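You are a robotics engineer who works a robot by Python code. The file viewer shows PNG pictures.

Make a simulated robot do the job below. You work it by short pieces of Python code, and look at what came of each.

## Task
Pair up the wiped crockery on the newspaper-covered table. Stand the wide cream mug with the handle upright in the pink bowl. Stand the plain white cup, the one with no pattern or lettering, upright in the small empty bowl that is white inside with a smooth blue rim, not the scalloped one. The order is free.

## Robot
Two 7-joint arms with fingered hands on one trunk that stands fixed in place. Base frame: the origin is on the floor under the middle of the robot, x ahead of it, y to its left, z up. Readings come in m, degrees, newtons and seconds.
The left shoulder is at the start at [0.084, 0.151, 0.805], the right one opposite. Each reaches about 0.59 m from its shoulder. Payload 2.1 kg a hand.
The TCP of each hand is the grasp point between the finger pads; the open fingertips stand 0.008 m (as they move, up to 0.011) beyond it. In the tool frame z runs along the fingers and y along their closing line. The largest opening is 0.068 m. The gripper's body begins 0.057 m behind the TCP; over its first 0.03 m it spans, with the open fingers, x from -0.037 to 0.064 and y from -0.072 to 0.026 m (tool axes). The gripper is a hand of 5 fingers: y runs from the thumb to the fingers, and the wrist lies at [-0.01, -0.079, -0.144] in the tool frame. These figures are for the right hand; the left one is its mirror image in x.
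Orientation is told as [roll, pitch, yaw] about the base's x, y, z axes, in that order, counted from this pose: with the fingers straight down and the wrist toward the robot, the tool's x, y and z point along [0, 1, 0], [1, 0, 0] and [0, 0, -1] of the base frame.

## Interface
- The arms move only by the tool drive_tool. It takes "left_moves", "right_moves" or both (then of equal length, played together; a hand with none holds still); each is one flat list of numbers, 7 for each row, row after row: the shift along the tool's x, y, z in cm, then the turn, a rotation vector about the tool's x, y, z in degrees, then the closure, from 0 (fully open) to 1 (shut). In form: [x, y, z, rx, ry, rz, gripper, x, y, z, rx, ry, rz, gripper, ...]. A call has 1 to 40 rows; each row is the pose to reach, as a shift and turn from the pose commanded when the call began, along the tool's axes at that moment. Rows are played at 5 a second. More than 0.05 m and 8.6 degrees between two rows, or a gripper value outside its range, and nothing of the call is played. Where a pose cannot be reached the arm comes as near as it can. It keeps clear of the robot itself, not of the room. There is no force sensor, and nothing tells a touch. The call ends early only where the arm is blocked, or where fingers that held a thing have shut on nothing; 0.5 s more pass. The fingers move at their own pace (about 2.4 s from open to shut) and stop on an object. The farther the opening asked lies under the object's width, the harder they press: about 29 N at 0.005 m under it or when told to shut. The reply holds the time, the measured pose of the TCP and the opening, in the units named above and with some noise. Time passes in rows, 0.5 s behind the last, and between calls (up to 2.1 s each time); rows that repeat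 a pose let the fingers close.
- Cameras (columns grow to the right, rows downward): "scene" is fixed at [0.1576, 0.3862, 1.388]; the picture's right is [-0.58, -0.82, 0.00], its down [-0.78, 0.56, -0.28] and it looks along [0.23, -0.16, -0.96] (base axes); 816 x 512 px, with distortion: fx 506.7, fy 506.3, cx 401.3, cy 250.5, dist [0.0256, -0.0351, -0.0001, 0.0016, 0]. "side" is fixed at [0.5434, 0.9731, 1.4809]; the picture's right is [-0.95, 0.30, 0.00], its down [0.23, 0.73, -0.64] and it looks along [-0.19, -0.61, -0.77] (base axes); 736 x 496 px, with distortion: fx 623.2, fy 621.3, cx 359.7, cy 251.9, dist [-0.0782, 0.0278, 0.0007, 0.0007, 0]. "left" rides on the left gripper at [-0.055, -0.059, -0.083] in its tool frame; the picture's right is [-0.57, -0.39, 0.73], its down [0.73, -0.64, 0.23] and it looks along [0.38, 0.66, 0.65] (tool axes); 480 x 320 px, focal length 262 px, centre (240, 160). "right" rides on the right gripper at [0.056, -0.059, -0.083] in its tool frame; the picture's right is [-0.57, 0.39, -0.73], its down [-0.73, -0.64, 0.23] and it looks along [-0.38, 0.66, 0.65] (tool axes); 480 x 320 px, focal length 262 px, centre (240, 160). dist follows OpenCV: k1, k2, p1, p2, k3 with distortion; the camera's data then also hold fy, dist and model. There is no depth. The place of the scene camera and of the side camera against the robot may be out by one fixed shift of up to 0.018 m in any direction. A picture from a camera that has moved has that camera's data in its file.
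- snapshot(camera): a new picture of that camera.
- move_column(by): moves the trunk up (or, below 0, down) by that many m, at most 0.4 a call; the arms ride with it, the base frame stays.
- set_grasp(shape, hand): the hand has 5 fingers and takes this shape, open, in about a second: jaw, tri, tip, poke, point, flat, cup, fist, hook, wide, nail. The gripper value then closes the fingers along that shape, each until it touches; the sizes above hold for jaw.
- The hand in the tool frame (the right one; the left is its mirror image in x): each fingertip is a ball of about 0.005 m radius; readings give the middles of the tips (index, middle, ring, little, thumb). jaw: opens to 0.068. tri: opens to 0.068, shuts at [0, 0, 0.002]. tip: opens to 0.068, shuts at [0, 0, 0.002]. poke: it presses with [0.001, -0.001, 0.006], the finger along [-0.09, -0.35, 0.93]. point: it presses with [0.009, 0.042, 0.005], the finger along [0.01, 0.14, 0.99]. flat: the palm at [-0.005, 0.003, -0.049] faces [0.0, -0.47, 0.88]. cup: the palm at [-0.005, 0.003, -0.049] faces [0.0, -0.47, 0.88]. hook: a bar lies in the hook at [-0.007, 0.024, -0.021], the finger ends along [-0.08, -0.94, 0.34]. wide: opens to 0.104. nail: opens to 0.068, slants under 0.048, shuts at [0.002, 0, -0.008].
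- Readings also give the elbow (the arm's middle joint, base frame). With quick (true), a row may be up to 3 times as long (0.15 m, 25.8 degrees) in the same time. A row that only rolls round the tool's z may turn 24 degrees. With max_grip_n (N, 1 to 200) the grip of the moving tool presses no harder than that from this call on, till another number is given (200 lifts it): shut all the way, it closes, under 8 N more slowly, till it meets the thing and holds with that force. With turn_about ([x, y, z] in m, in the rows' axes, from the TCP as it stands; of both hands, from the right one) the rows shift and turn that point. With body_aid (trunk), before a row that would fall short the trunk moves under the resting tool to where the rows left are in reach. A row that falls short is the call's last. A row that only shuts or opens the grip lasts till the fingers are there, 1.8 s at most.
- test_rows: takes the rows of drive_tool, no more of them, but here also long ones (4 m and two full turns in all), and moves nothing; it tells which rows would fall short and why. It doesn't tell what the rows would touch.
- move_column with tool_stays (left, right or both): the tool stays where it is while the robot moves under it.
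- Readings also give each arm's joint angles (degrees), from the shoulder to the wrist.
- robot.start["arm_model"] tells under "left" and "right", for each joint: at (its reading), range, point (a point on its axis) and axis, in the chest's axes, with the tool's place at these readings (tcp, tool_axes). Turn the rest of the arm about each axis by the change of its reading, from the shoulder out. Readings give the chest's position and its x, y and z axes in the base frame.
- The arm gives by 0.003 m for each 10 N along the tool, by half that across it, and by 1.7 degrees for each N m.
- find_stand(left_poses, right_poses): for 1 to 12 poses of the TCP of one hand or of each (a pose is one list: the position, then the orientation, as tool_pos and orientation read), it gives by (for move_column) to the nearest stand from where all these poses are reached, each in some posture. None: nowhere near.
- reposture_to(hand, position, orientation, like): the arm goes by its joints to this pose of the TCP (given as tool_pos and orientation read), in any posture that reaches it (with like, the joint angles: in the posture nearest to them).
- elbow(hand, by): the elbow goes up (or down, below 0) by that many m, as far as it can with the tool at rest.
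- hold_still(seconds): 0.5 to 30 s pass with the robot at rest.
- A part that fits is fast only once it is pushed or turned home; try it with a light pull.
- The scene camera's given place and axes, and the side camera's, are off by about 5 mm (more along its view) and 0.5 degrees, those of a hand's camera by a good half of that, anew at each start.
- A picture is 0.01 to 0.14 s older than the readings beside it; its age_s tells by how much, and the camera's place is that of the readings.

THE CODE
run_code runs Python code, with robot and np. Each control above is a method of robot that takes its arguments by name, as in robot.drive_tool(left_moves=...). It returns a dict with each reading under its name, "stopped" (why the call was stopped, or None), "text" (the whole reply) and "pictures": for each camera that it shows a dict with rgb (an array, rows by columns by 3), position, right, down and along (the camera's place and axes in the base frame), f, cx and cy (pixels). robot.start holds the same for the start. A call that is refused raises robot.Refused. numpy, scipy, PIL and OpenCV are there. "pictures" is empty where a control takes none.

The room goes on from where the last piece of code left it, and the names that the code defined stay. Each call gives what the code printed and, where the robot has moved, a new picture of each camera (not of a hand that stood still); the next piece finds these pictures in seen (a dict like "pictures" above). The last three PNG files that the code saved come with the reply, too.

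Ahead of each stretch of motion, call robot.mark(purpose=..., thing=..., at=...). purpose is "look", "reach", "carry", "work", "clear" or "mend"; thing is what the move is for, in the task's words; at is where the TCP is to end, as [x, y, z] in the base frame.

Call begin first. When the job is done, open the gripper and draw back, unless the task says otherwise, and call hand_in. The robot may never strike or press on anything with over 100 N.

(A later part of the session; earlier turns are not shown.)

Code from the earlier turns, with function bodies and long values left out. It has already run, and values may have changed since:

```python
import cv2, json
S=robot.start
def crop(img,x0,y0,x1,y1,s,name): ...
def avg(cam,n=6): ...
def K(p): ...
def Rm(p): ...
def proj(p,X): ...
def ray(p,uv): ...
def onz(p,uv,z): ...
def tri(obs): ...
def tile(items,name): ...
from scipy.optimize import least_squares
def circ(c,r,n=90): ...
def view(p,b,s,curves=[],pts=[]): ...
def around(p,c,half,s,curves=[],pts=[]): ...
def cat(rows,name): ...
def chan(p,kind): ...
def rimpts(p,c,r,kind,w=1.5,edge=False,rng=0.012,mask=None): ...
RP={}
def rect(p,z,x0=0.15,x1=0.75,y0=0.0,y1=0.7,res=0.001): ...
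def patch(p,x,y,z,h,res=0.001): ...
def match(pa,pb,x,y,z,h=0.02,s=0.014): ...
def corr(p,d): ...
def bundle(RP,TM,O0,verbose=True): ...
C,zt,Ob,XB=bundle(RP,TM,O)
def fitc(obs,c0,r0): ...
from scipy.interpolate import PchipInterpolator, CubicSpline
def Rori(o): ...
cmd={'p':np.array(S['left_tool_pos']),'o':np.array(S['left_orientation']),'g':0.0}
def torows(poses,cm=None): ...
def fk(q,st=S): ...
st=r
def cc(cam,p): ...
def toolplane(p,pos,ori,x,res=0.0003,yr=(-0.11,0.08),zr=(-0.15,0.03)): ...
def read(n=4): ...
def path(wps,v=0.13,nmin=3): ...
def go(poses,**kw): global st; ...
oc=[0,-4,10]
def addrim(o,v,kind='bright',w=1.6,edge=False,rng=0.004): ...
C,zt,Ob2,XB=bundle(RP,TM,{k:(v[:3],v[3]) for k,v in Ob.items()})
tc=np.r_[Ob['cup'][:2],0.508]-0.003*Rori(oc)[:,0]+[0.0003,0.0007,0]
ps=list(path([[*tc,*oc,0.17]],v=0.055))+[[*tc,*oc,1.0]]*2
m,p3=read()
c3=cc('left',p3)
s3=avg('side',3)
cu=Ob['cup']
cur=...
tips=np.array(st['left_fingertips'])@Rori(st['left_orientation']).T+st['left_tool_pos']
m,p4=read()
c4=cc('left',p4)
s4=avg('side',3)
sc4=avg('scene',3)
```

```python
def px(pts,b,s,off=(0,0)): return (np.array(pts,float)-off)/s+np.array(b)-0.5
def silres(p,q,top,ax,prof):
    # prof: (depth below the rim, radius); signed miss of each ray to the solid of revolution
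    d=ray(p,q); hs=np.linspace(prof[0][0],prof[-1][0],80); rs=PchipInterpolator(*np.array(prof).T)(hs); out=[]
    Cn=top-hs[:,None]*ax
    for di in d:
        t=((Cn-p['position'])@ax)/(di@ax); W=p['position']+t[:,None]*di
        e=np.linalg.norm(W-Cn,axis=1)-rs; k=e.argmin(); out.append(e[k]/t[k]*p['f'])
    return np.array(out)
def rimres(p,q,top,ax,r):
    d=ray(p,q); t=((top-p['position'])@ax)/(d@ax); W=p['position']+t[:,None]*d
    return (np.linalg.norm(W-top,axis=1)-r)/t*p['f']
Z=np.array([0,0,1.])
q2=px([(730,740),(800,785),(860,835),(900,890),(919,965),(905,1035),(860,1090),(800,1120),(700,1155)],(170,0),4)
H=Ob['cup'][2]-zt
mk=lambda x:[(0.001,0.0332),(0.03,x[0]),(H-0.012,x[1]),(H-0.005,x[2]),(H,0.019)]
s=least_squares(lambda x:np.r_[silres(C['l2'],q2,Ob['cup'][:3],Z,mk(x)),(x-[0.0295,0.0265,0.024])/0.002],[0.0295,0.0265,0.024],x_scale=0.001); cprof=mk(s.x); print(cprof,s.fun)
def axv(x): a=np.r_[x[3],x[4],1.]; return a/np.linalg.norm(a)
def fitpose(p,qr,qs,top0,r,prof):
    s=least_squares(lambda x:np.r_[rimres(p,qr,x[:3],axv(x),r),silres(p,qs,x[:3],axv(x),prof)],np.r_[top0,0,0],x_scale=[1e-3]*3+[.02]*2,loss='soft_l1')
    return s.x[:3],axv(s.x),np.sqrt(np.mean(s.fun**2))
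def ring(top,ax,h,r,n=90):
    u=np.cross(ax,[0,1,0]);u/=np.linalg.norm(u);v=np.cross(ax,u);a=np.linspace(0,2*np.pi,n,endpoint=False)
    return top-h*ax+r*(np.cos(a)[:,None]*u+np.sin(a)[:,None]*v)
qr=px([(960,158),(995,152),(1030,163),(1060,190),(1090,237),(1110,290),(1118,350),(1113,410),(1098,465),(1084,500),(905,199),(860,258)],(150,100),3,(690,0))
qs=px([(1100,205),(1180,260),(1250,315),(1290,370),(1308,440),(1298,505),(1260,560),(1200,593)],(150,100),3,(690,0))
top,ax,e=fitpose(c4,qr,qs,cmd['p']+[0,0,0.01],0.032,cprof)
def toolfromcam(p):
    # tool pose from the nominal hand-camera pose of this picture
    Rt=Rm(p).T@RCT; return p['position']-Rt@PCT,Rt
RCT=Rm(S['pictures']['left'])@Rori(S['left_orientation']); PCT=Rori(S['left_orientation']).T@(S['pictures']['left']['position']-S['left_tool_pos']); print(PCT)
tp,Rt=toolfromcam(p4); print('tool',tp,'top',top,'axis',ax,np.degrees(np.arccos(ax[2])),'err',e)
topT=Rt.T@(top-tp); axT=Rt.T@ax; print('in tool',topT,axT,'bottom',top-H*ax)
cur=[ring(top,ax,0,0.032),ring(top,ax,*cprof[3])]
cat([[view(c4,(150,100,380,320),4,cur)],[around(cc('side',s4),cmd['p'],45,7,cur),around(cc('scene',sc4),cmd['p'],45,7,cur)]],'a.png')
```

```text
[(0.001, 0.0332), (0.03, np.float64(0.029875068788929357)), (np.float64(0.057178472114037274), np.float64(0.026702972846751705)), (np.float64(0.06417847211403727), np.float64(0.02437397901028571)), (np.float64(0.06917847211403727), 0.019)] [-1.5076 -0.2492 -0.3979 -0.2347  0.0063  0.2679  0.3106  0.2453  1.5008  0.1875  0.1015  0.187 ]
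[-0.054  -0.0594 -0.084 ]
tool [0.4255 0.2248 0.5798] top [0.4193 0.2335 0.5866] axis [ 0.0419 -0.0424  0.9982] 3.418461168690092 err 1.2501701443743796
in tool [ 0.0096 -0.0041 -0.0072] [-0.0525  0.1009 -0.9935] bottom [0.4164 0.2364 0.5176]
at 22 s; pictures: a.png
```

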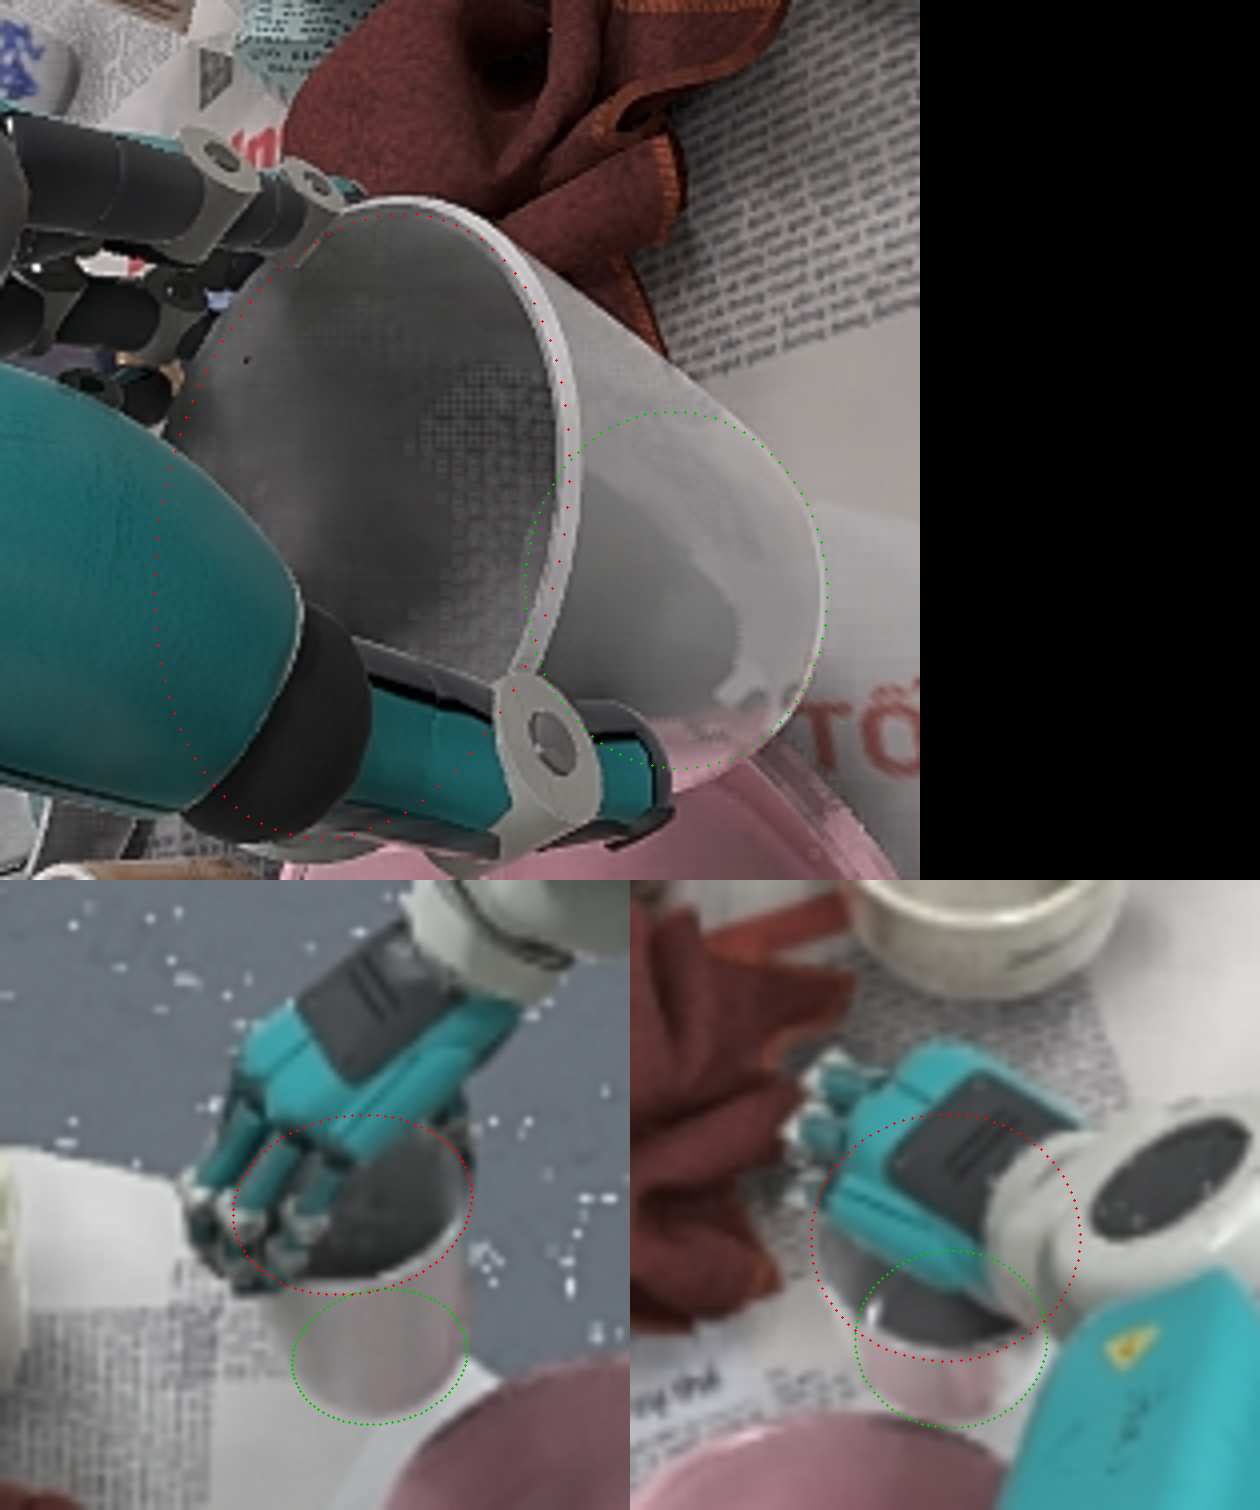

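```python
topT=np.array([0.007,-0.003,-0.008]); axT=np.array([-0.045,0.10,-0.994]); axT/=np.linalg.norm(axT); botT=topT-H*axT
HS={'index':[(-0.004,0.046,0.0,0.006),(-0.006,0.041,-0.015,0.007),(-0.007,0.035,-0.028,0.007),(-0.006,0.018,-0.05,0.010)],
 'fing':[(0.007,0.046,0,0.006),(0.007,0.042,-0.03,0.008),(0.018,0.046,-0.003,0.006),(0.029,0.043,-0.015,0.006),(0.028,0.015,-0.05,0.011),(0.007,0.02,-0.056,0.011)],
 'thumb':[(0,-0.046,-0.002,0.007),(0,-0.035,-0.025,0.008),(0,-0.022,-0.05,0.014)],
 'palm':[(-0.004,0,-0.062,0.012),(-0.002,-0.02,-0.075,0.014),(0.024,-0.01,-0.068,0.014)],
 'wrist':[(0.01,-0.035,-0.088,0.028),(0.01,-0.052,-0.108,0.04),(0.01,-0.079,-0.144,0.055)],
 'cam':[(-0.058,-0.065,-0.089,0.016),(-0.035,-0.052,-0.09,0.008),(-0.045,-0.07,-0.105,0.012)]}
def obst():
    o={'glass1':(*Ob['glass1'][:3],0.031,0.041),'glass2':(0.3666,0.5724,0.64,0.031,0.041),'shot3':(0.294,0.629,0.551,0.023,0.023),'stack':(0.294,0.629,0.508,0.046,0.046),
     'shot2':(0.398,0.448,0.544,0.023,0.023),'ram2':(0.398,0.448,0.508,0.04,0.04),'ram1':(0.514,0.403,0.508,0.04,0.04),'letter':(*Ob['letter'][:3],0.036,0.036),'smallcream':(0.669,0.17,0.513,0.034,0.034),
     'pink':(*Ob['pink'][:3],0.04,0.075),'blue':(*Ob['blue'][:3],0.04,0.046)}
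    return o
def clear(q,held,skip=()):
    R=Rori(q[3:6]); out=[]
    sp=[(k,s) for k,v in HS.items() for s in v]+[('held',(*p,0.0)) for p in held]
    X=np.array([s[:3] for _,s in sp])@R.T+q[:3]; rr=np.array([s[3] for _,s in sp]); nm=np.array([k for k,_ in sp])
    for n,(x,y,z,r0,r1) in obst().items():
        if n in skip: continue
        zs=np.linspace(zt,z,30); rs=np.linspace(r0,r1,30); rad=np.hypot(X[:,0]-x,X[:,1]-y)
        d=np.sqrt(np.maximum(rad[:,None]-rs,0)**2+(X[:,2:3]-zs)**2).min(1)-rr
        for k in set(nm): out.append((round(float(d[nm==k].min()),3),n,str(k)))
    return sorted(out)[:3]
heldc=np.vstack([ring(topT,axT,h,r,16) for h,r in cprof])
def upright(axT,yaw):
    s=least_squares(lambda x:(Rori([x[0],x[1],yaw])@axT)[:2],[0,0]); return np.r_[s.x,yaw]
for yaw in [15,20,25,30,35,40]:
    o=upright(axT,yaw); p=np.r_[Ob['blue'][:2],zt+0.007]-Rori(o)@botT
    print(yaw,p,o,clear(np.r_[p,o],heldc,('blue',)),clear(np.r_[p+[0,0,0.05],o],heldc,('blue',)))
```

```text
15 [0.263  0.5328 0.5175] [-2.5921 -5.739  15.    ] [(0.007, 'glass1', 'index'), (0.011, 'glass1', 'held'), (0.018, 'glass1', 'fing')] [(0.004, 'glass1', 'index'), (0.008, 'glass1', 'held'), (0.016, 'glass1', 'fing')]
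20 [0.2635 0.5333 0.5175] [-2.5921 -5.739  20.    ] [(0.01, 'glass1', 'index'), (0.011, 'glass1', 'held'), (0.018, 'stack', 'fing')] [(0.007, 'glass1', 'index'), (0.008, 'glass1', 'held'), (0.02, 'glass1', 'fing')]
25 [0.2639 0.5338 0.5175] [-2.5921 -5.739  25.    ] [(0.011, 'glass1', 'held'), (0.013, 'glass1', 'index'), (0.015, 'stack', 'fing')] [(0.008, 'glass1', 'held'), (0.01, 'glass1', 'index'), (0.02, 'glass1', 'palm')]
30 [0.2644 0.5344 0.5175] [-2.5921 -5.739  30.    ] [(0.01, 'glass1', 'held'), (0.013, 'stack', 'fing'), (0.015, 'glass1', 'index')] [(0.007, 'glass1', 'held'), (0.012, 'glass1', 'index'), (0.019, 'glass1', 'palm')]
35 [0.2647 0.535  0.5175] [-2.5921 -5.739  35.    ] [(0.011, 'glass1', 'held'), (0.012, 'stack', 'fing'), (0.017, 'glass1', 'index')] [(0.008, 'glass1', 'held'), (0.014, 'glass1', 'index'), (0.019, 'glass1', 'palm')]
40 [0.265  0.5357 0.5175] [-2.5921 -5.739  40.    ] [(0.011, 'glass1', 'held'), (0.011, 'stack', 'fing'), (0.018, 'glass1', 'index')] [(0.008, 'glass1', 'held'), (0.015, 'glass1', 'index'), (0.018, 'glass1', 'palm')]
at 22 s; pictures: none, as the robot has not moved
```

```python
ob=upright(axT,30)
ps=path([[0.32,0.30,0.588,-1,-4.5,15,1],[0.228,0.39,0.588,-2,-5,22,1],[0.199,0.465,0.586,*ob[:2],27,1],[0.205,0.515,0.583,*ob[:2],29.5,1],[0.238,0.545,0.58,*ob,1]],v=0.10)
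cl_=[clear(q,heldc)[0] for q in ps]
for q,c in zip(ps,cl_): print(q[:6],c)
if min(c[0] for c in cl_)>0.018: go(ps)
```

```text
[ 0.425   0.2271  0.5802 -0.0169 -4.0084 11.0421] (0.024, 'pink', 'held')
[ 0.4193  0.2304  0.5808 -0.0672 -4.0336 11.1742] (0.024, 'pink', 'held')
[ 0.4099  0.236   0.5818 -0.1499 -4.0749 11.4124] (0.025, 'pink', 'held')
[ 0.3972  0.2439  0.5831 -0.2635 -4.1318 11.7791] (0.025, 'pink', 'held')
[ 0.3817  0.2541  0.5846 -0.4058 -4.2029 12.2972] (0.027, 'pink', 'held')
[ 0.3636  0.2666  0.5861 -0.574  -4.287  12.9841] (0.028, 'pink', 'held')
[ 0.3437  0.2813  0.5874 -0.7649 -4.3825 13.8456] (0.029, 'pink', 'held')
[ 0.3225  0.2979  0.588  -0.9747 -4.4873 14.8717] (0.03, 'pink', 'held')
[ 0.2997  0.3164  0.588  -1.2004 -4.5925 16.1362] (0.03, 'pink', 'held')
[ 0.2756  0.3364  0.588  -1.4379 -4.6932 17.7252] (0.031, 'pink', 'held')
[ 0.2527  0.3581  0.588  -1.6798 -4.8044 19.5184] (0.047, 'pink', 'held')
[ 0.2334  0.3814  0.588  -1.9182 -4.9422 21.3652] (0.044, 'glass1', 'fing')
[ 0.2185  0.4067  0.5878 -2.172  -5.1724 23.1964] (0.039, 'glass1', 'fing')
[ 0.2055  0.434   0.5871 -2.4443 -5.5258 25.076 ] (0.038, 'glass1', 'fing')
[ 0.1992  0.4605  0.5862 -2.5883 -5.7333 26.7398] (0.035, 'glass1', 'index')
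[ 0.2001  0.4857  0.585  -2.5921 -5.739  28.1882] (0.033, 'blue', 'held')
[ 0.2033  0.5078  0.5835 -2.5921 -5.739  29.2746] (0.027, 'blue', 'held')
[ 0.2088  0.5229  0.5823 -2.5921 -5.739  29.6758] (0.026, 'blue', 'held')
[ 0.2191  0.5334  0.5814 -2.5921 -5.739  29.8825] (0.025, 'blue', 'held')
[ 0.2291  0.5401  0.5806 -2.5921 -5.739  29.9746] (0.024, 'blue', 'held')
[ 0.2357  0.5438  0.5802 -2.5921 -5.739  29.9983] (0.024, 'blue', 'held')
[ 0.238   0.545   0.58   -2.5921 -5.739  30.    ] (0.023, 'blue', 'held')
stopped None | cmd [ 0.238   0.545   0.58   -2.5921 -5.739  30.      1.    ] 
 pos [0.2373, 0.5446, 0.58] [-2.6, -5.7, 29.8] gap 0.0593 
 tips [[-0.0028, 0.0352, 0.0031], [0.0068, 0.0334, 0.0032], [0.0187, 0.0333, 0.001], [0.0279, 0.0316, -0.009], [0.0004, -0.0343, 0.0021]] 
 q [-25.4, 57.3, 69.1, 72.4, 78.9, -60.5, -20.8] elbow [0.0274, 0.3482, 0.6886] chest [0.0754, 0.001, 0.7725]
at 27 s; pictures: scene, left, side
```

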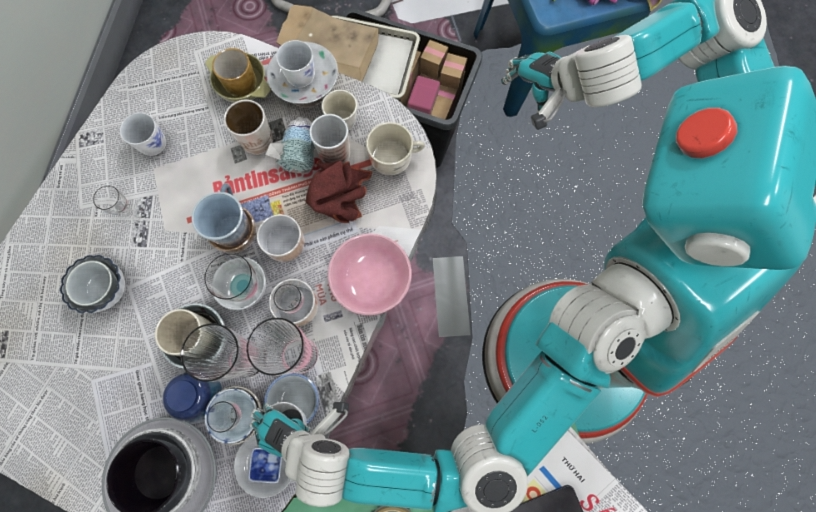

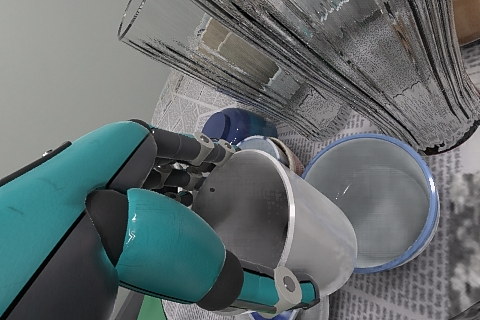

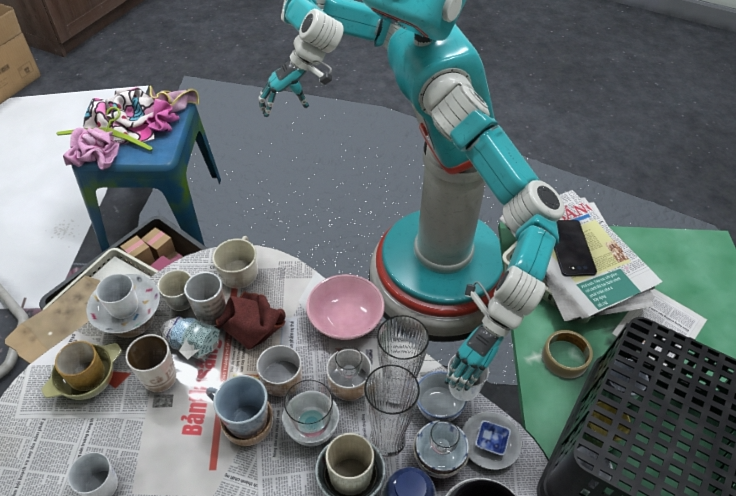

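```python
m,p5=read(); c5=cc('left',p5); s5=avg('side',3); sc5=avg('scene',3)
tp,Rt=toolfromcam(p5); top=tp+Rt@topT; ax=Rt@axT; print(tp,top,ax)
b=Ob['blue'];g=Ob['glass1']
cur=[ring(top,ax,0,0.032),ring(top,ax,*cprof[3]),circ(b[:3],b[3]),circ([*g[:2],zt],0.03),circ([*g[:2],0.55],0.035),circ([*b[:2],zt+0.006],0.025)]
qb=rimpts(c5,b[:3],b[3]+0.001,'blue',w=4,rng=0.005); qb=qb[(qb[:,0]>360)|(qb[:,1]<170)]
print('free fit',fitc([(c5,qb),(C['scene'],RP['blue','scene']),(C['side'],RP['blue','side'])],b[:3],b[3]))
s=least_squares(lambda x:rimres(c5,qb,x,Z,b[3]),b[:3],loss='soft_l1');print('hand only',s.x)
cat([[view(c5,(150,20,480,320),3,cur,qb)],[around(cc('side',s5),cmd['p'],50,7,cur),around(cc('scene',sc5),cmd['p'],50,7,cur)]],'a.png')
cat([[view(c5,(280,110,460,290),6)]],'b.png')
```

```text
[0.2383 0.5434 0.5793] [0.2314 0.548  0.5866] [0.0016 0.0022 1.    ]
free fit (array([0.2589, 0.5373, 0.4949, 0.0443]), np.float64(1.3214926926386512))
hand only [0.2593 0.5339 0.4975]
at 27 s; pictures: a.png, b.png
```

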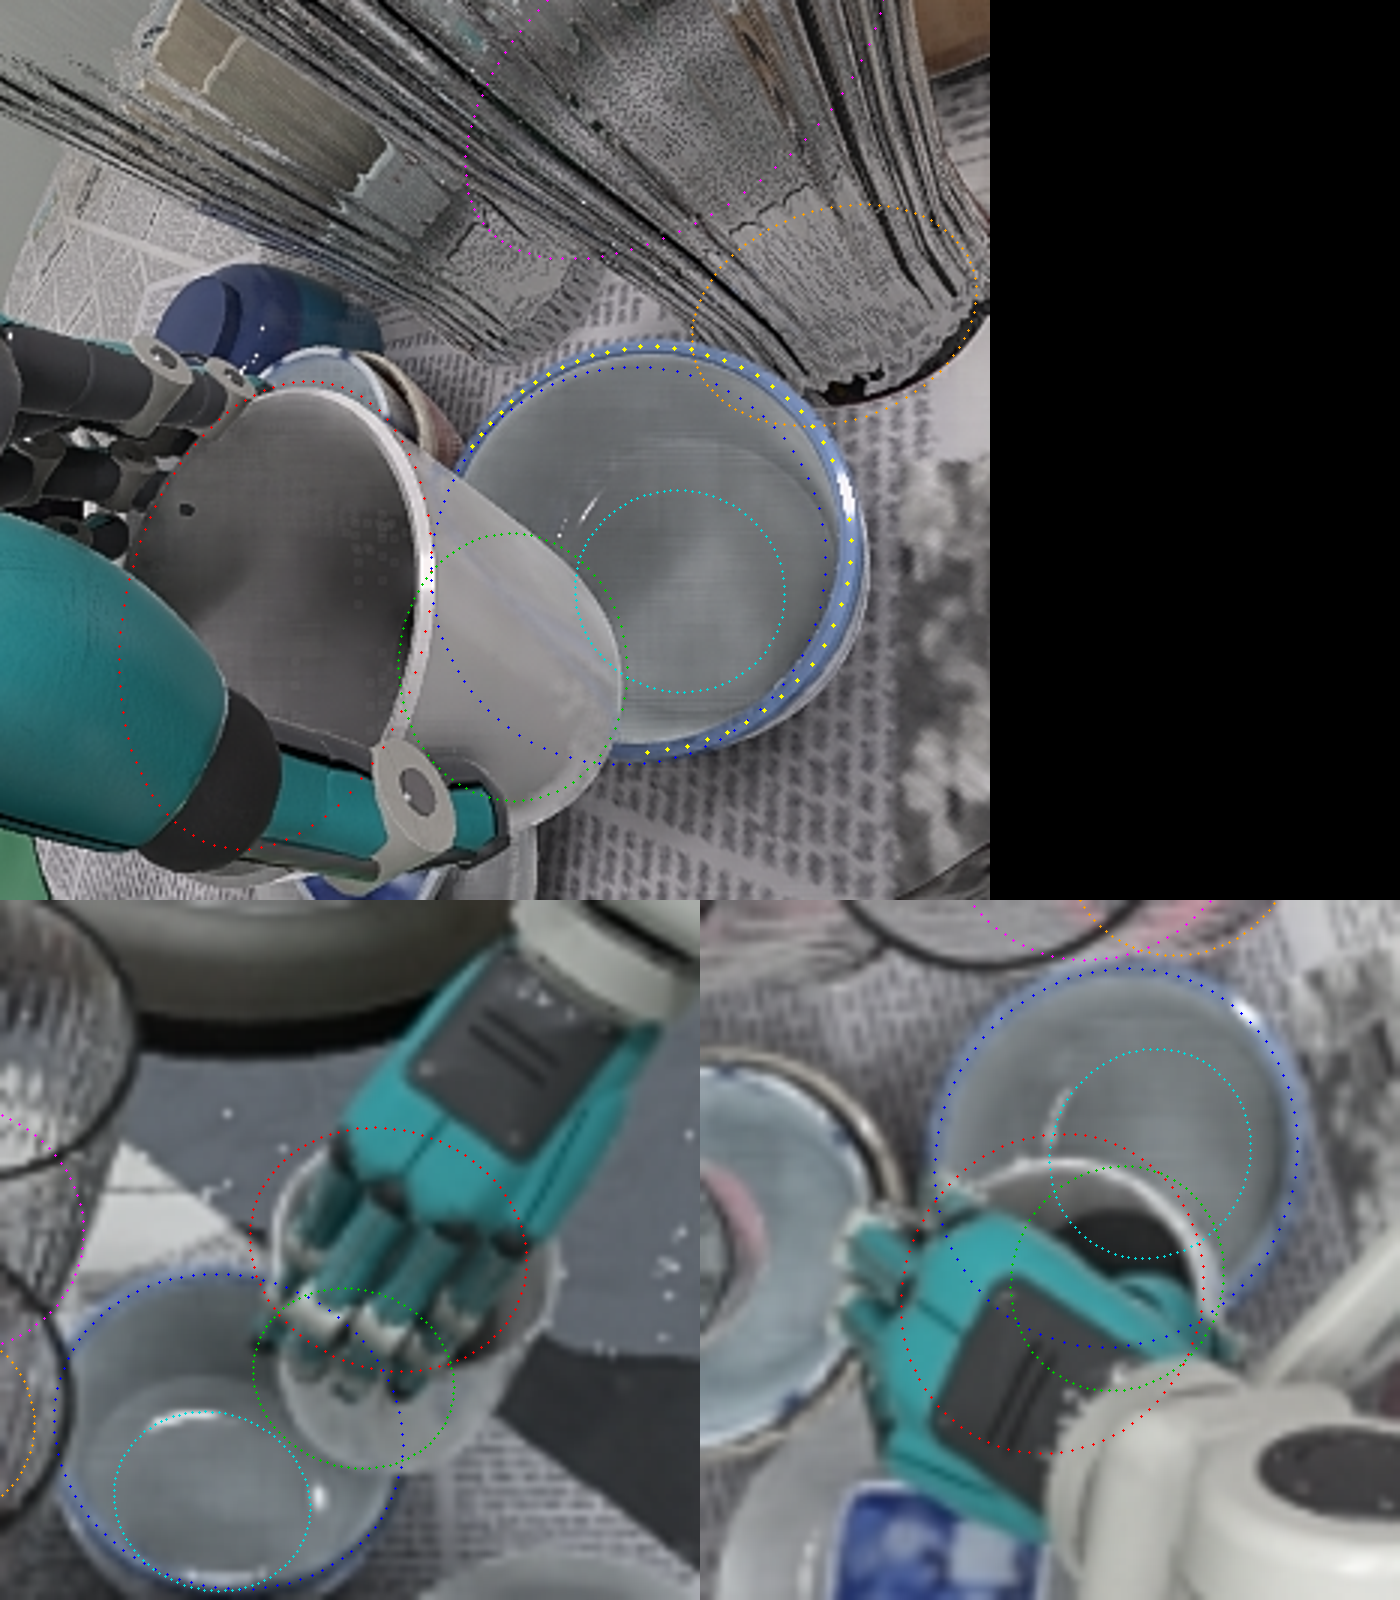

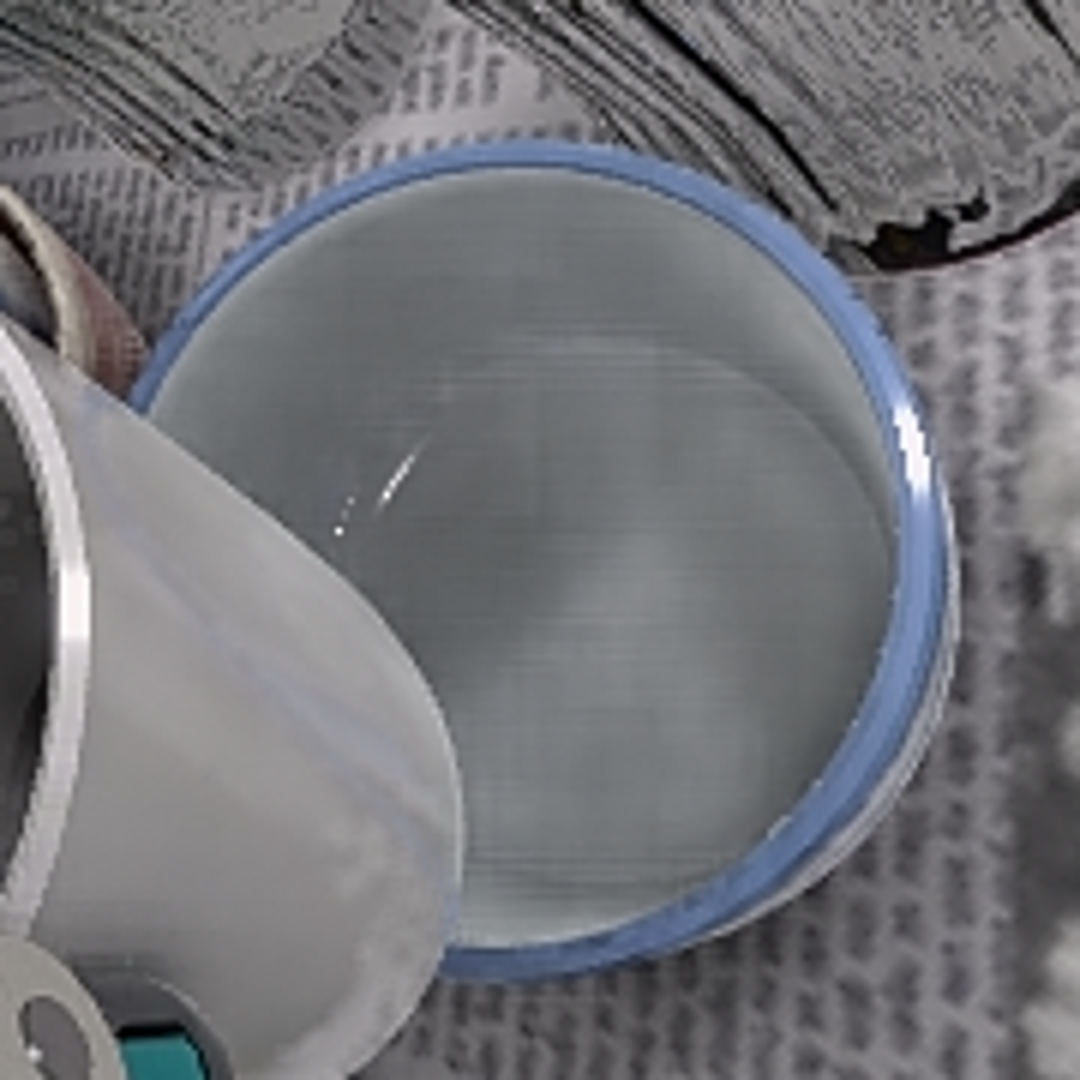

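```python
go(path([[0.261,0.536,0.572,*ob,1],[0.2675,0.533,0.555,*ob,1],[0.2675,0.533,0.523,*ob,1]],v=0.04))
m,p6=read(); c6=cc('left',p6); s6=avg('side',3); sc6=avg('scene',3)
tp,Rt=toolfromcam(p6); top=tp+Rt@topT; ax=Rt@axT; print(tp,top,ax)
cur=[circ([*b[:2],top[2]],0.032),circ(b[:3],b[3])]
cat([[view(c5,(150,100,400,320),3),view(c6,(150,100,400,320),3)],[around(cc('side',s6),cmd['p'],50,7,cur),around(cc('scene',sc6),cmd['p'],50,7,cur)]],'a.png')
```

```text
stopped None | cmd [ 0.2675  0.533   0.523  -2.5921 -5.739  30.      1.    ] 
 pos [0.2671, 0.5342, 0.5236] [-2.6, -5.7, 29.8] gap 0.0593 
 tips [[-0.0041, 0.0345, 0.003], [0.0068, 0.0334, 0.0032], [0.0187, 0.0333, 0.001], [0.0279, 0.0316, -0.009], [0.0012, -0.033, 0.0022]] 
 q [-16.5, 57.0, 49.9, 68.9, 77.7, -48.1, -19.2] elbow [0.0469, 0.3465, 0.6744] chest [0.0754, 0.001, 0.7725]
[0.2685 0.5323 0.5222] [0.2616 0.5368 0.5295] [0.0013 0.0014 1.    ]
at 30 s; pictures: scene, left, side, a.png
```

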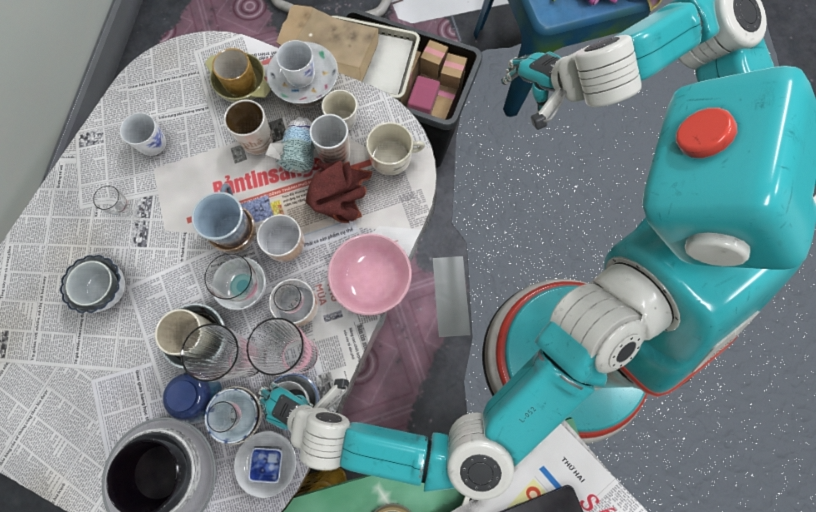

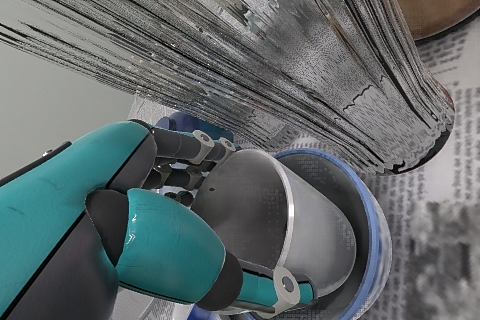

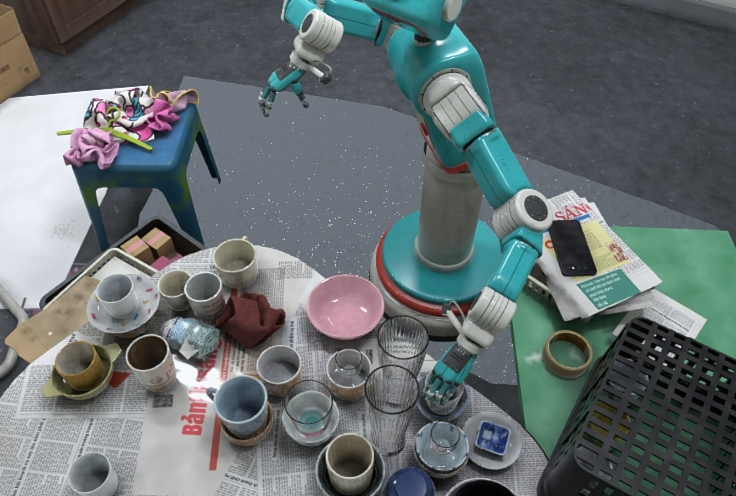

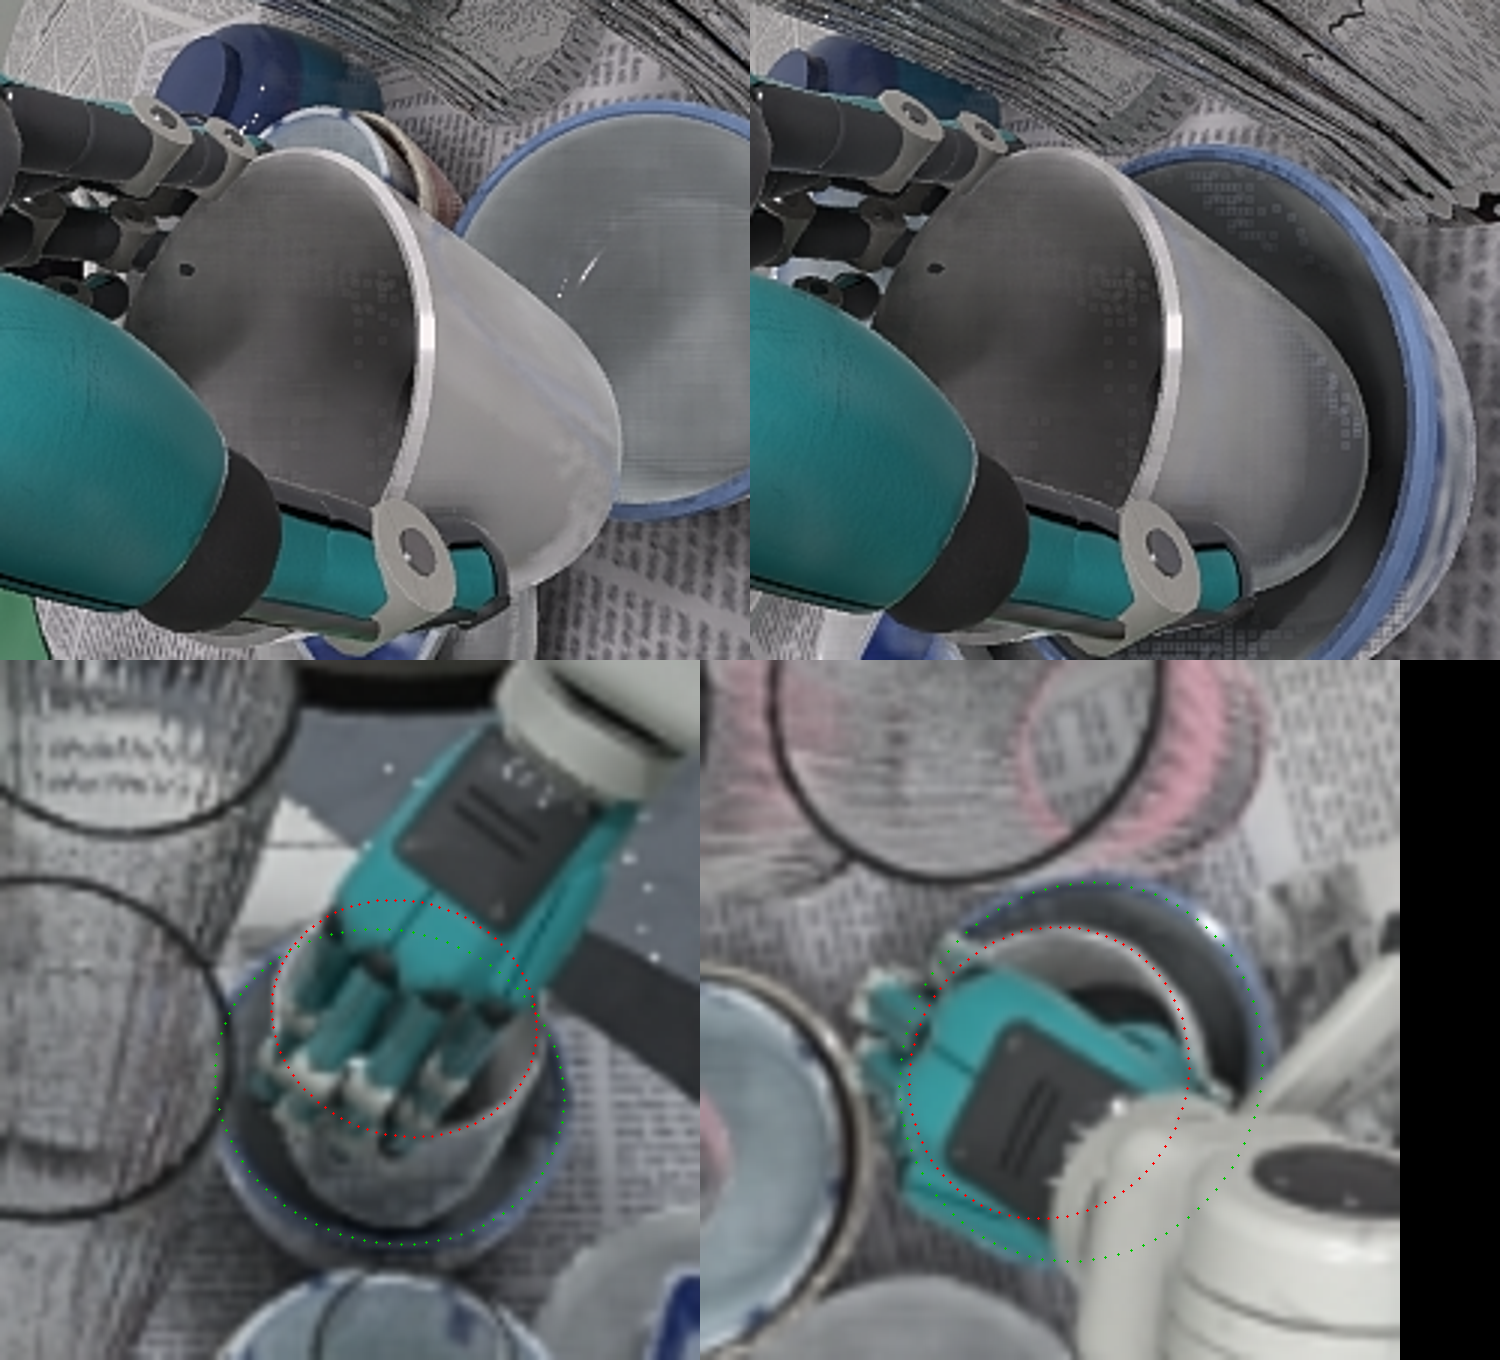

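```python
go(path([[0.2685,0.533,0.513,*ob,1]],v=0.015))
m,p7=read(); c7=cc('left',p7)
cat([[view(c6,(150,100,400,320),3),view(c7,(150,100,400,320),3)]],'a.png')
def flow(pa,pb,pts):
    a=cv2.cvtColor(pa['rgb'],cv2.COLOR_RGB2GRAY);b_=cv2.cvtColor(pb['rgb'],cv2.COLOR_RGB2GRAY);q=np.array(pts,np.float32).reshape(-1,1,2)
    n,_,_=cv2.calcOpticalFlowPyrLK(a,b_,q,None,winSize=(15,15),maxLevel=1); return (n-q).reshape(-1,2).round(1).tolist()
print(flow(c6,c7,[(291,210),(212,189),(287,283),(228,143),(355,245),(373,210)]))
```

```text
stopped None | cmd [ 0.2685  0.533   0.513  -2.5921 -5.739  30.      1.    ] 
 pos [0.2685, 0.5326, 0.5157] [-2.6, -5.9, 29.8] gap 0.0589 
 tips [[-0.0029, 0.0359, 0.0029], [0.0068, 0.0334, 0.0032], [0.0187, 0.0333, 0.001], [0.0279, 0.0316, -0.009], [-0.0003, -0.0324, 0.0024]] 
 q [-14.9, 56.9, 47.9, 67.4, 78.0, -46.9, -20.4] elbow [0.0496, 0.3474, 0.6682] chest [0.0757, 0.0007, 0.7741]
[[-2.4000000953674316, -1.100000023841858], [0.0, 0.10000000149011612], [1.7999999523162842, -2.5], [-2.0999999046325684, -0.6000000238418579], [0.10000000149011612, -7.099999904632568], [-8.0, -5.300000190734863]]
at 31 s; pictures: scene, left, side, a.png
```

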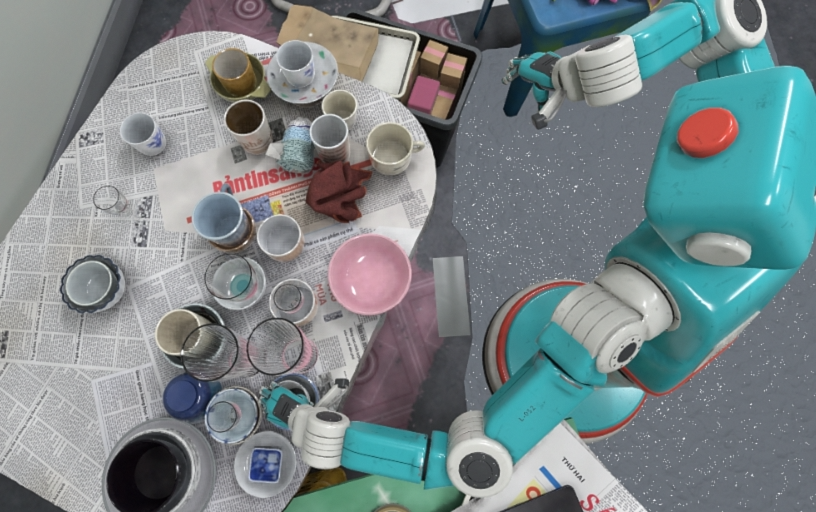

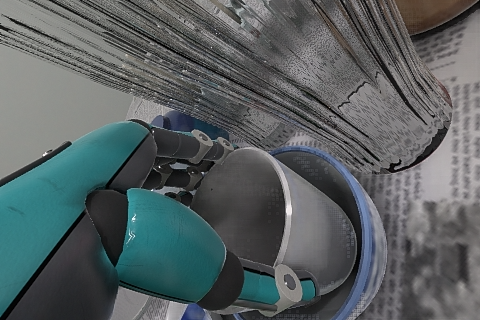

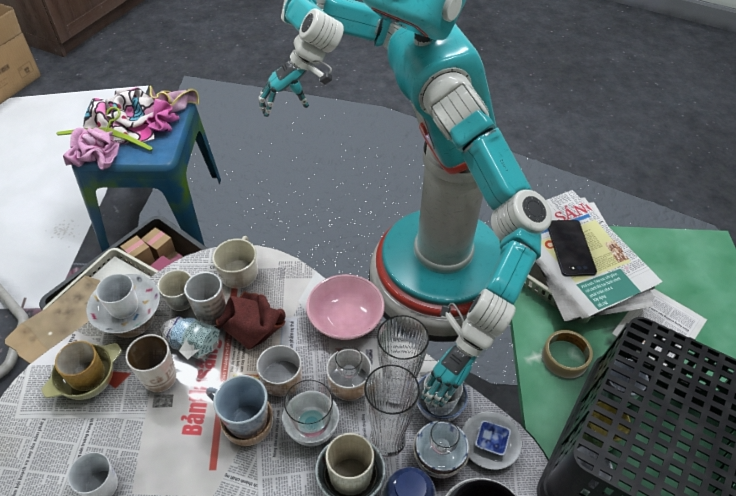

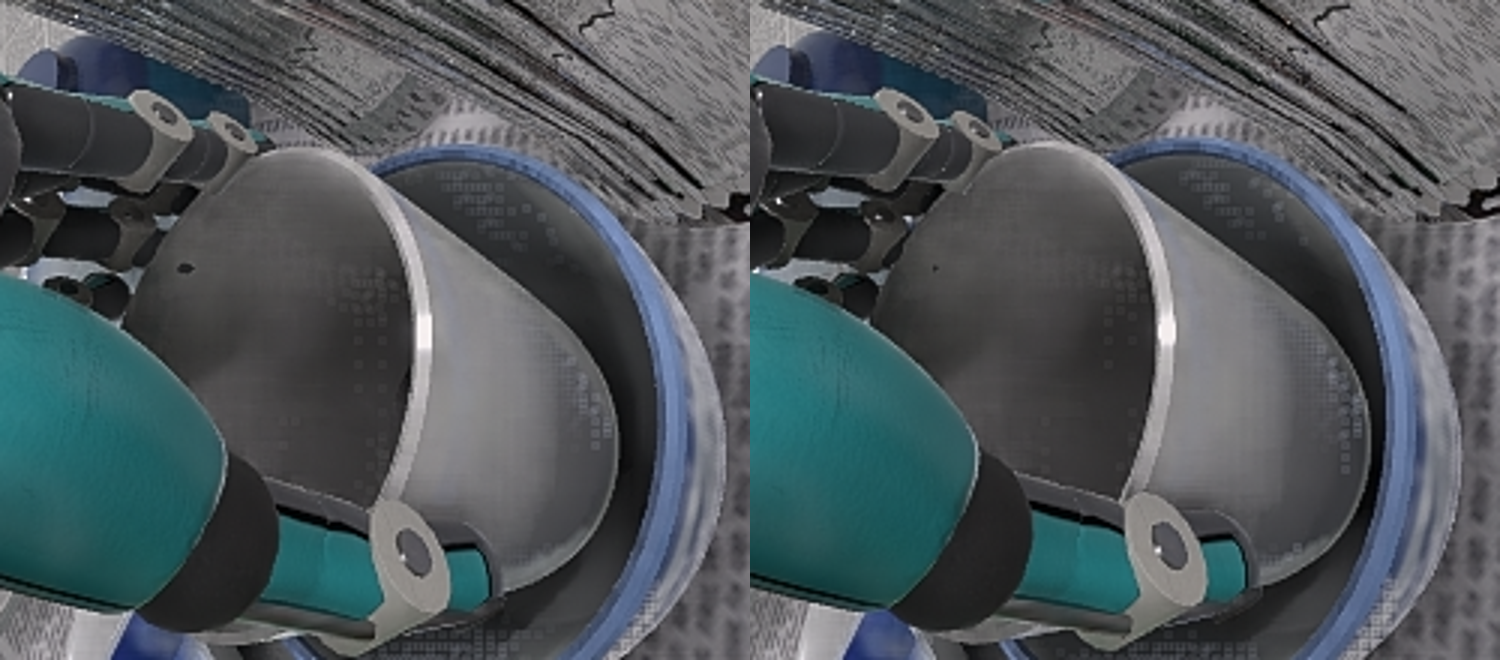

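```python
robot.mark(purpose="clear",thing="plain white cup",at=[0.21,0.515,0.58])
p0=cmd['p'].copy(); cmd_g=cmd['g']; cmd['g']=0.2
ps=[[*p0,*ob,0.2]]+list(path([[0.266,0.533,0.545,*ob,0.2],[0.248,0.532,0.567,*ob,0.2],[0.21,0.515,0.58,*ob[:2],29,0.22]],v=0.06))
print([clear(np.array(q),[],('blue',))[0] for q in ps])
go(ps);
```

```text
[(0.011, 'stack', 'fing'), (0.011, 'glass1', 'index'), (0.011, 'glass1', 'index'), (0.011, 'glass1', 'index'), (0.014, 'glass1', 'index'), (0.02, 'glass1', 'index'), (0.025, 'glass1', 'index'), (0.03, 'glass1', 'index'), (0.034, 'glass1', 'index'), (0.036, 'glass1', 'index')]
stopped None | cmd [ 0.21    0.515   0.58   -2.5921 -5.739  29.      0.22  ] 
 pos [0.2071, 0.5136, 0.5778] [-2.7, -5.7, 28.7] gap 0.0813 
 tips [[-0.0047, 0.0454, -0.0014], [0.0071, 0.0456, -0.0021], [0.0179, 0.0464, -0.0037], [0.0294, 0.0441, -0.0174], [-0.0001, -0.0455, -0.002]] 
 q [-32.8, 46.6, 75.8, 88.2, 78.5, -62.6, -17.4] elbow [-0.0082, 0.3277, 0.6785] chest [0.0752, 0.0008, 0.7719]
at 34 s; pictures: scene, left, side
```

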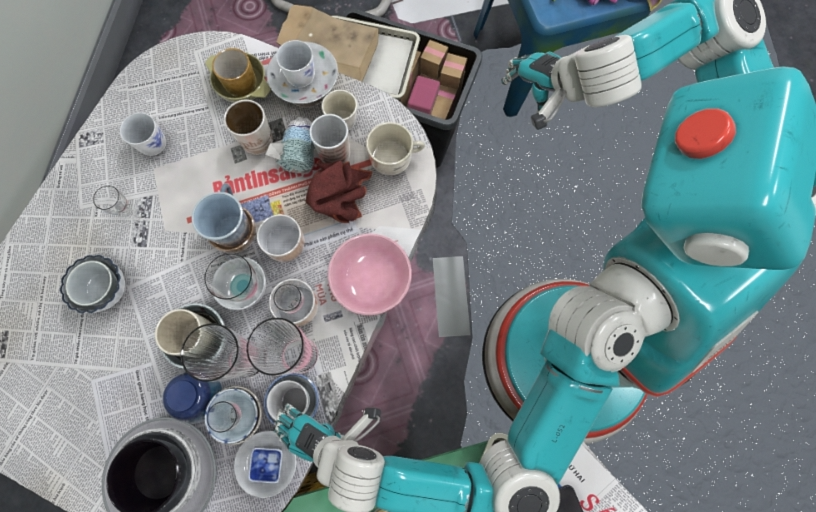

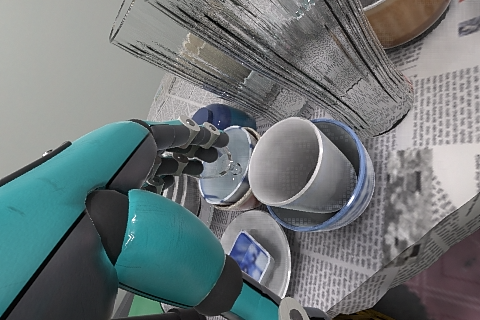

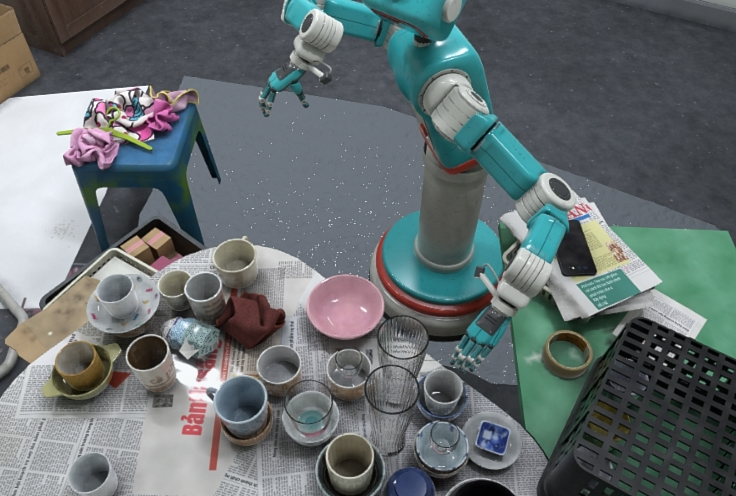

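```python
om=np.array([0,-15,-8.]); mu=Ob['mug']
def hdir(yaw): a=np.radians(yaw); return np.array([np.cos(a),np.sin(a),0]),np.array([-np.sin(a),np.cos(a),0])
fy,fx=hdir(om[2])
tm=mu[:3]-0.0424*fy-0.004*fx+[0,0,-0.016]; print(tm)
robot.mark(purpose="reach",thing="wide cream mug with the handle",at=[float(v) for v in tm])
ps=path([[0.205,0.455,0.588,-2,-7,25,0.28],[0.245,0.365,0.595,-1,-10,17,0.36],[0.38,0.23,0.59,0,-14,2,0.48],[tm[0]-0.004,tm[1],0.548,*om,0.52]],v=0.13)
cl_=[clear(q,[])[0] for q in ps]; print(min(cl_))
if min(cl_)[0]>0.025: go(ps)
```

```text
[0.5028 0.14   0.5005]
(0.028, 'glass1', 'index')
NOT MOVED left hand would fall short: row 10 (row 10: joint 4 at its end (1 is at the shoulder); short by 0.011 m and 1.0 degrees; another posture of the arm reaches the last pose; with body_aid the robot looks for a place from which the rows are in reach)
left fingertips at the last pose, as now bent (base frame): [[0.539, 0.129, 0.561], [0.542, 0.14, 0.562], [0.543, 0.151, 0.564], [0.539, 0.162, 0.576], [0.453, 0.145, 0.538]]
at 34 s; pictures: scene, side
```

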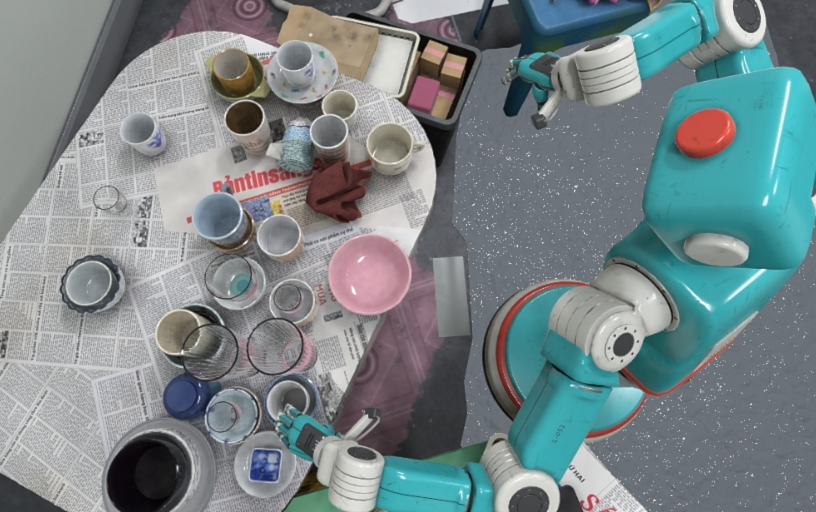

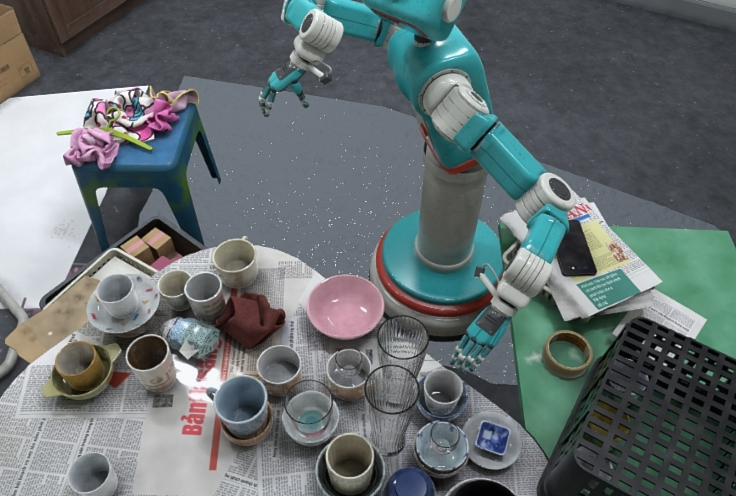

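```python
sh=np.array([0.093,0.15,0.765])
wd=lambda q: np.linalg.norm(q[:3]+Rori(q[3:6])@[0.01,-0.079,-0.144]-sh)
ps=path([[0.205,0.455,0.583,-2,-5,24,0.28],[0.245,0.375,0.583,-1,-5,14,0.36],[0.33,0.30,0.58,0,-7,3,0.44],[0.42,0.215,0.572,0,-12,-5,0.5],[tm[0]-0.004,tm[1],0.548,*om,0.52]],v=0.12)
cl_=[clear(q,[])[0] for q in ps]; print(min(cl_),min(wd(q) for q in ps))
pk=Ob['pink']; tpk=pk[:3]-0.0424*fy-0.004*fx
t=robot.test_rows(left_moves=torows(list(ps)+[[*tm,*om,0.5],[*tm[:2],0.575,*om,0.5],[*tpk[:2],0.575,*om,0.5],[*tpk[:2],0.503,*om,0.5]]))['text'];print(t)
if min(cl_)[0]>0.025 and 'every row' in t: go(ps)
```

```text
(0.028, 'glass1', 'index') 0.21353696894515553
every row is in reach
left fingertips at the last pose, as now bent (base frame): [[0.362, 0.3, 0.516], [0.365, 0.31, 0.516], [0.366, 0.321, 0.518], [0.362, 0.333, 0.53], [0.276, 0.316, 0.492]]
stopped None | cmd [  0.4988   0.14     0.548    0.     -15.      -8.       0.52  ] 
 pos [0.4969, 0.1392, 0.5483] [0.2, -14.9, -8.0] gap 0.0469 
 tips [[-0.0031, 0.0283, 0.002], [0.0072, 0.0301, 0.0031], [0.0185, 0.0313, -0.0003], [0.028, 0.0305, -0.0091], [0.0001, -0.0301, 0.0019]] 
 q [52.9, 35.5, -34.7, 100.8, 23.3, -61.8, 30.7] elbow [0.2146, 0.266, 0.6199] chest [0.0749, 0.0002, 0.772]
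at 39 s; pictures: scene, left, side
```

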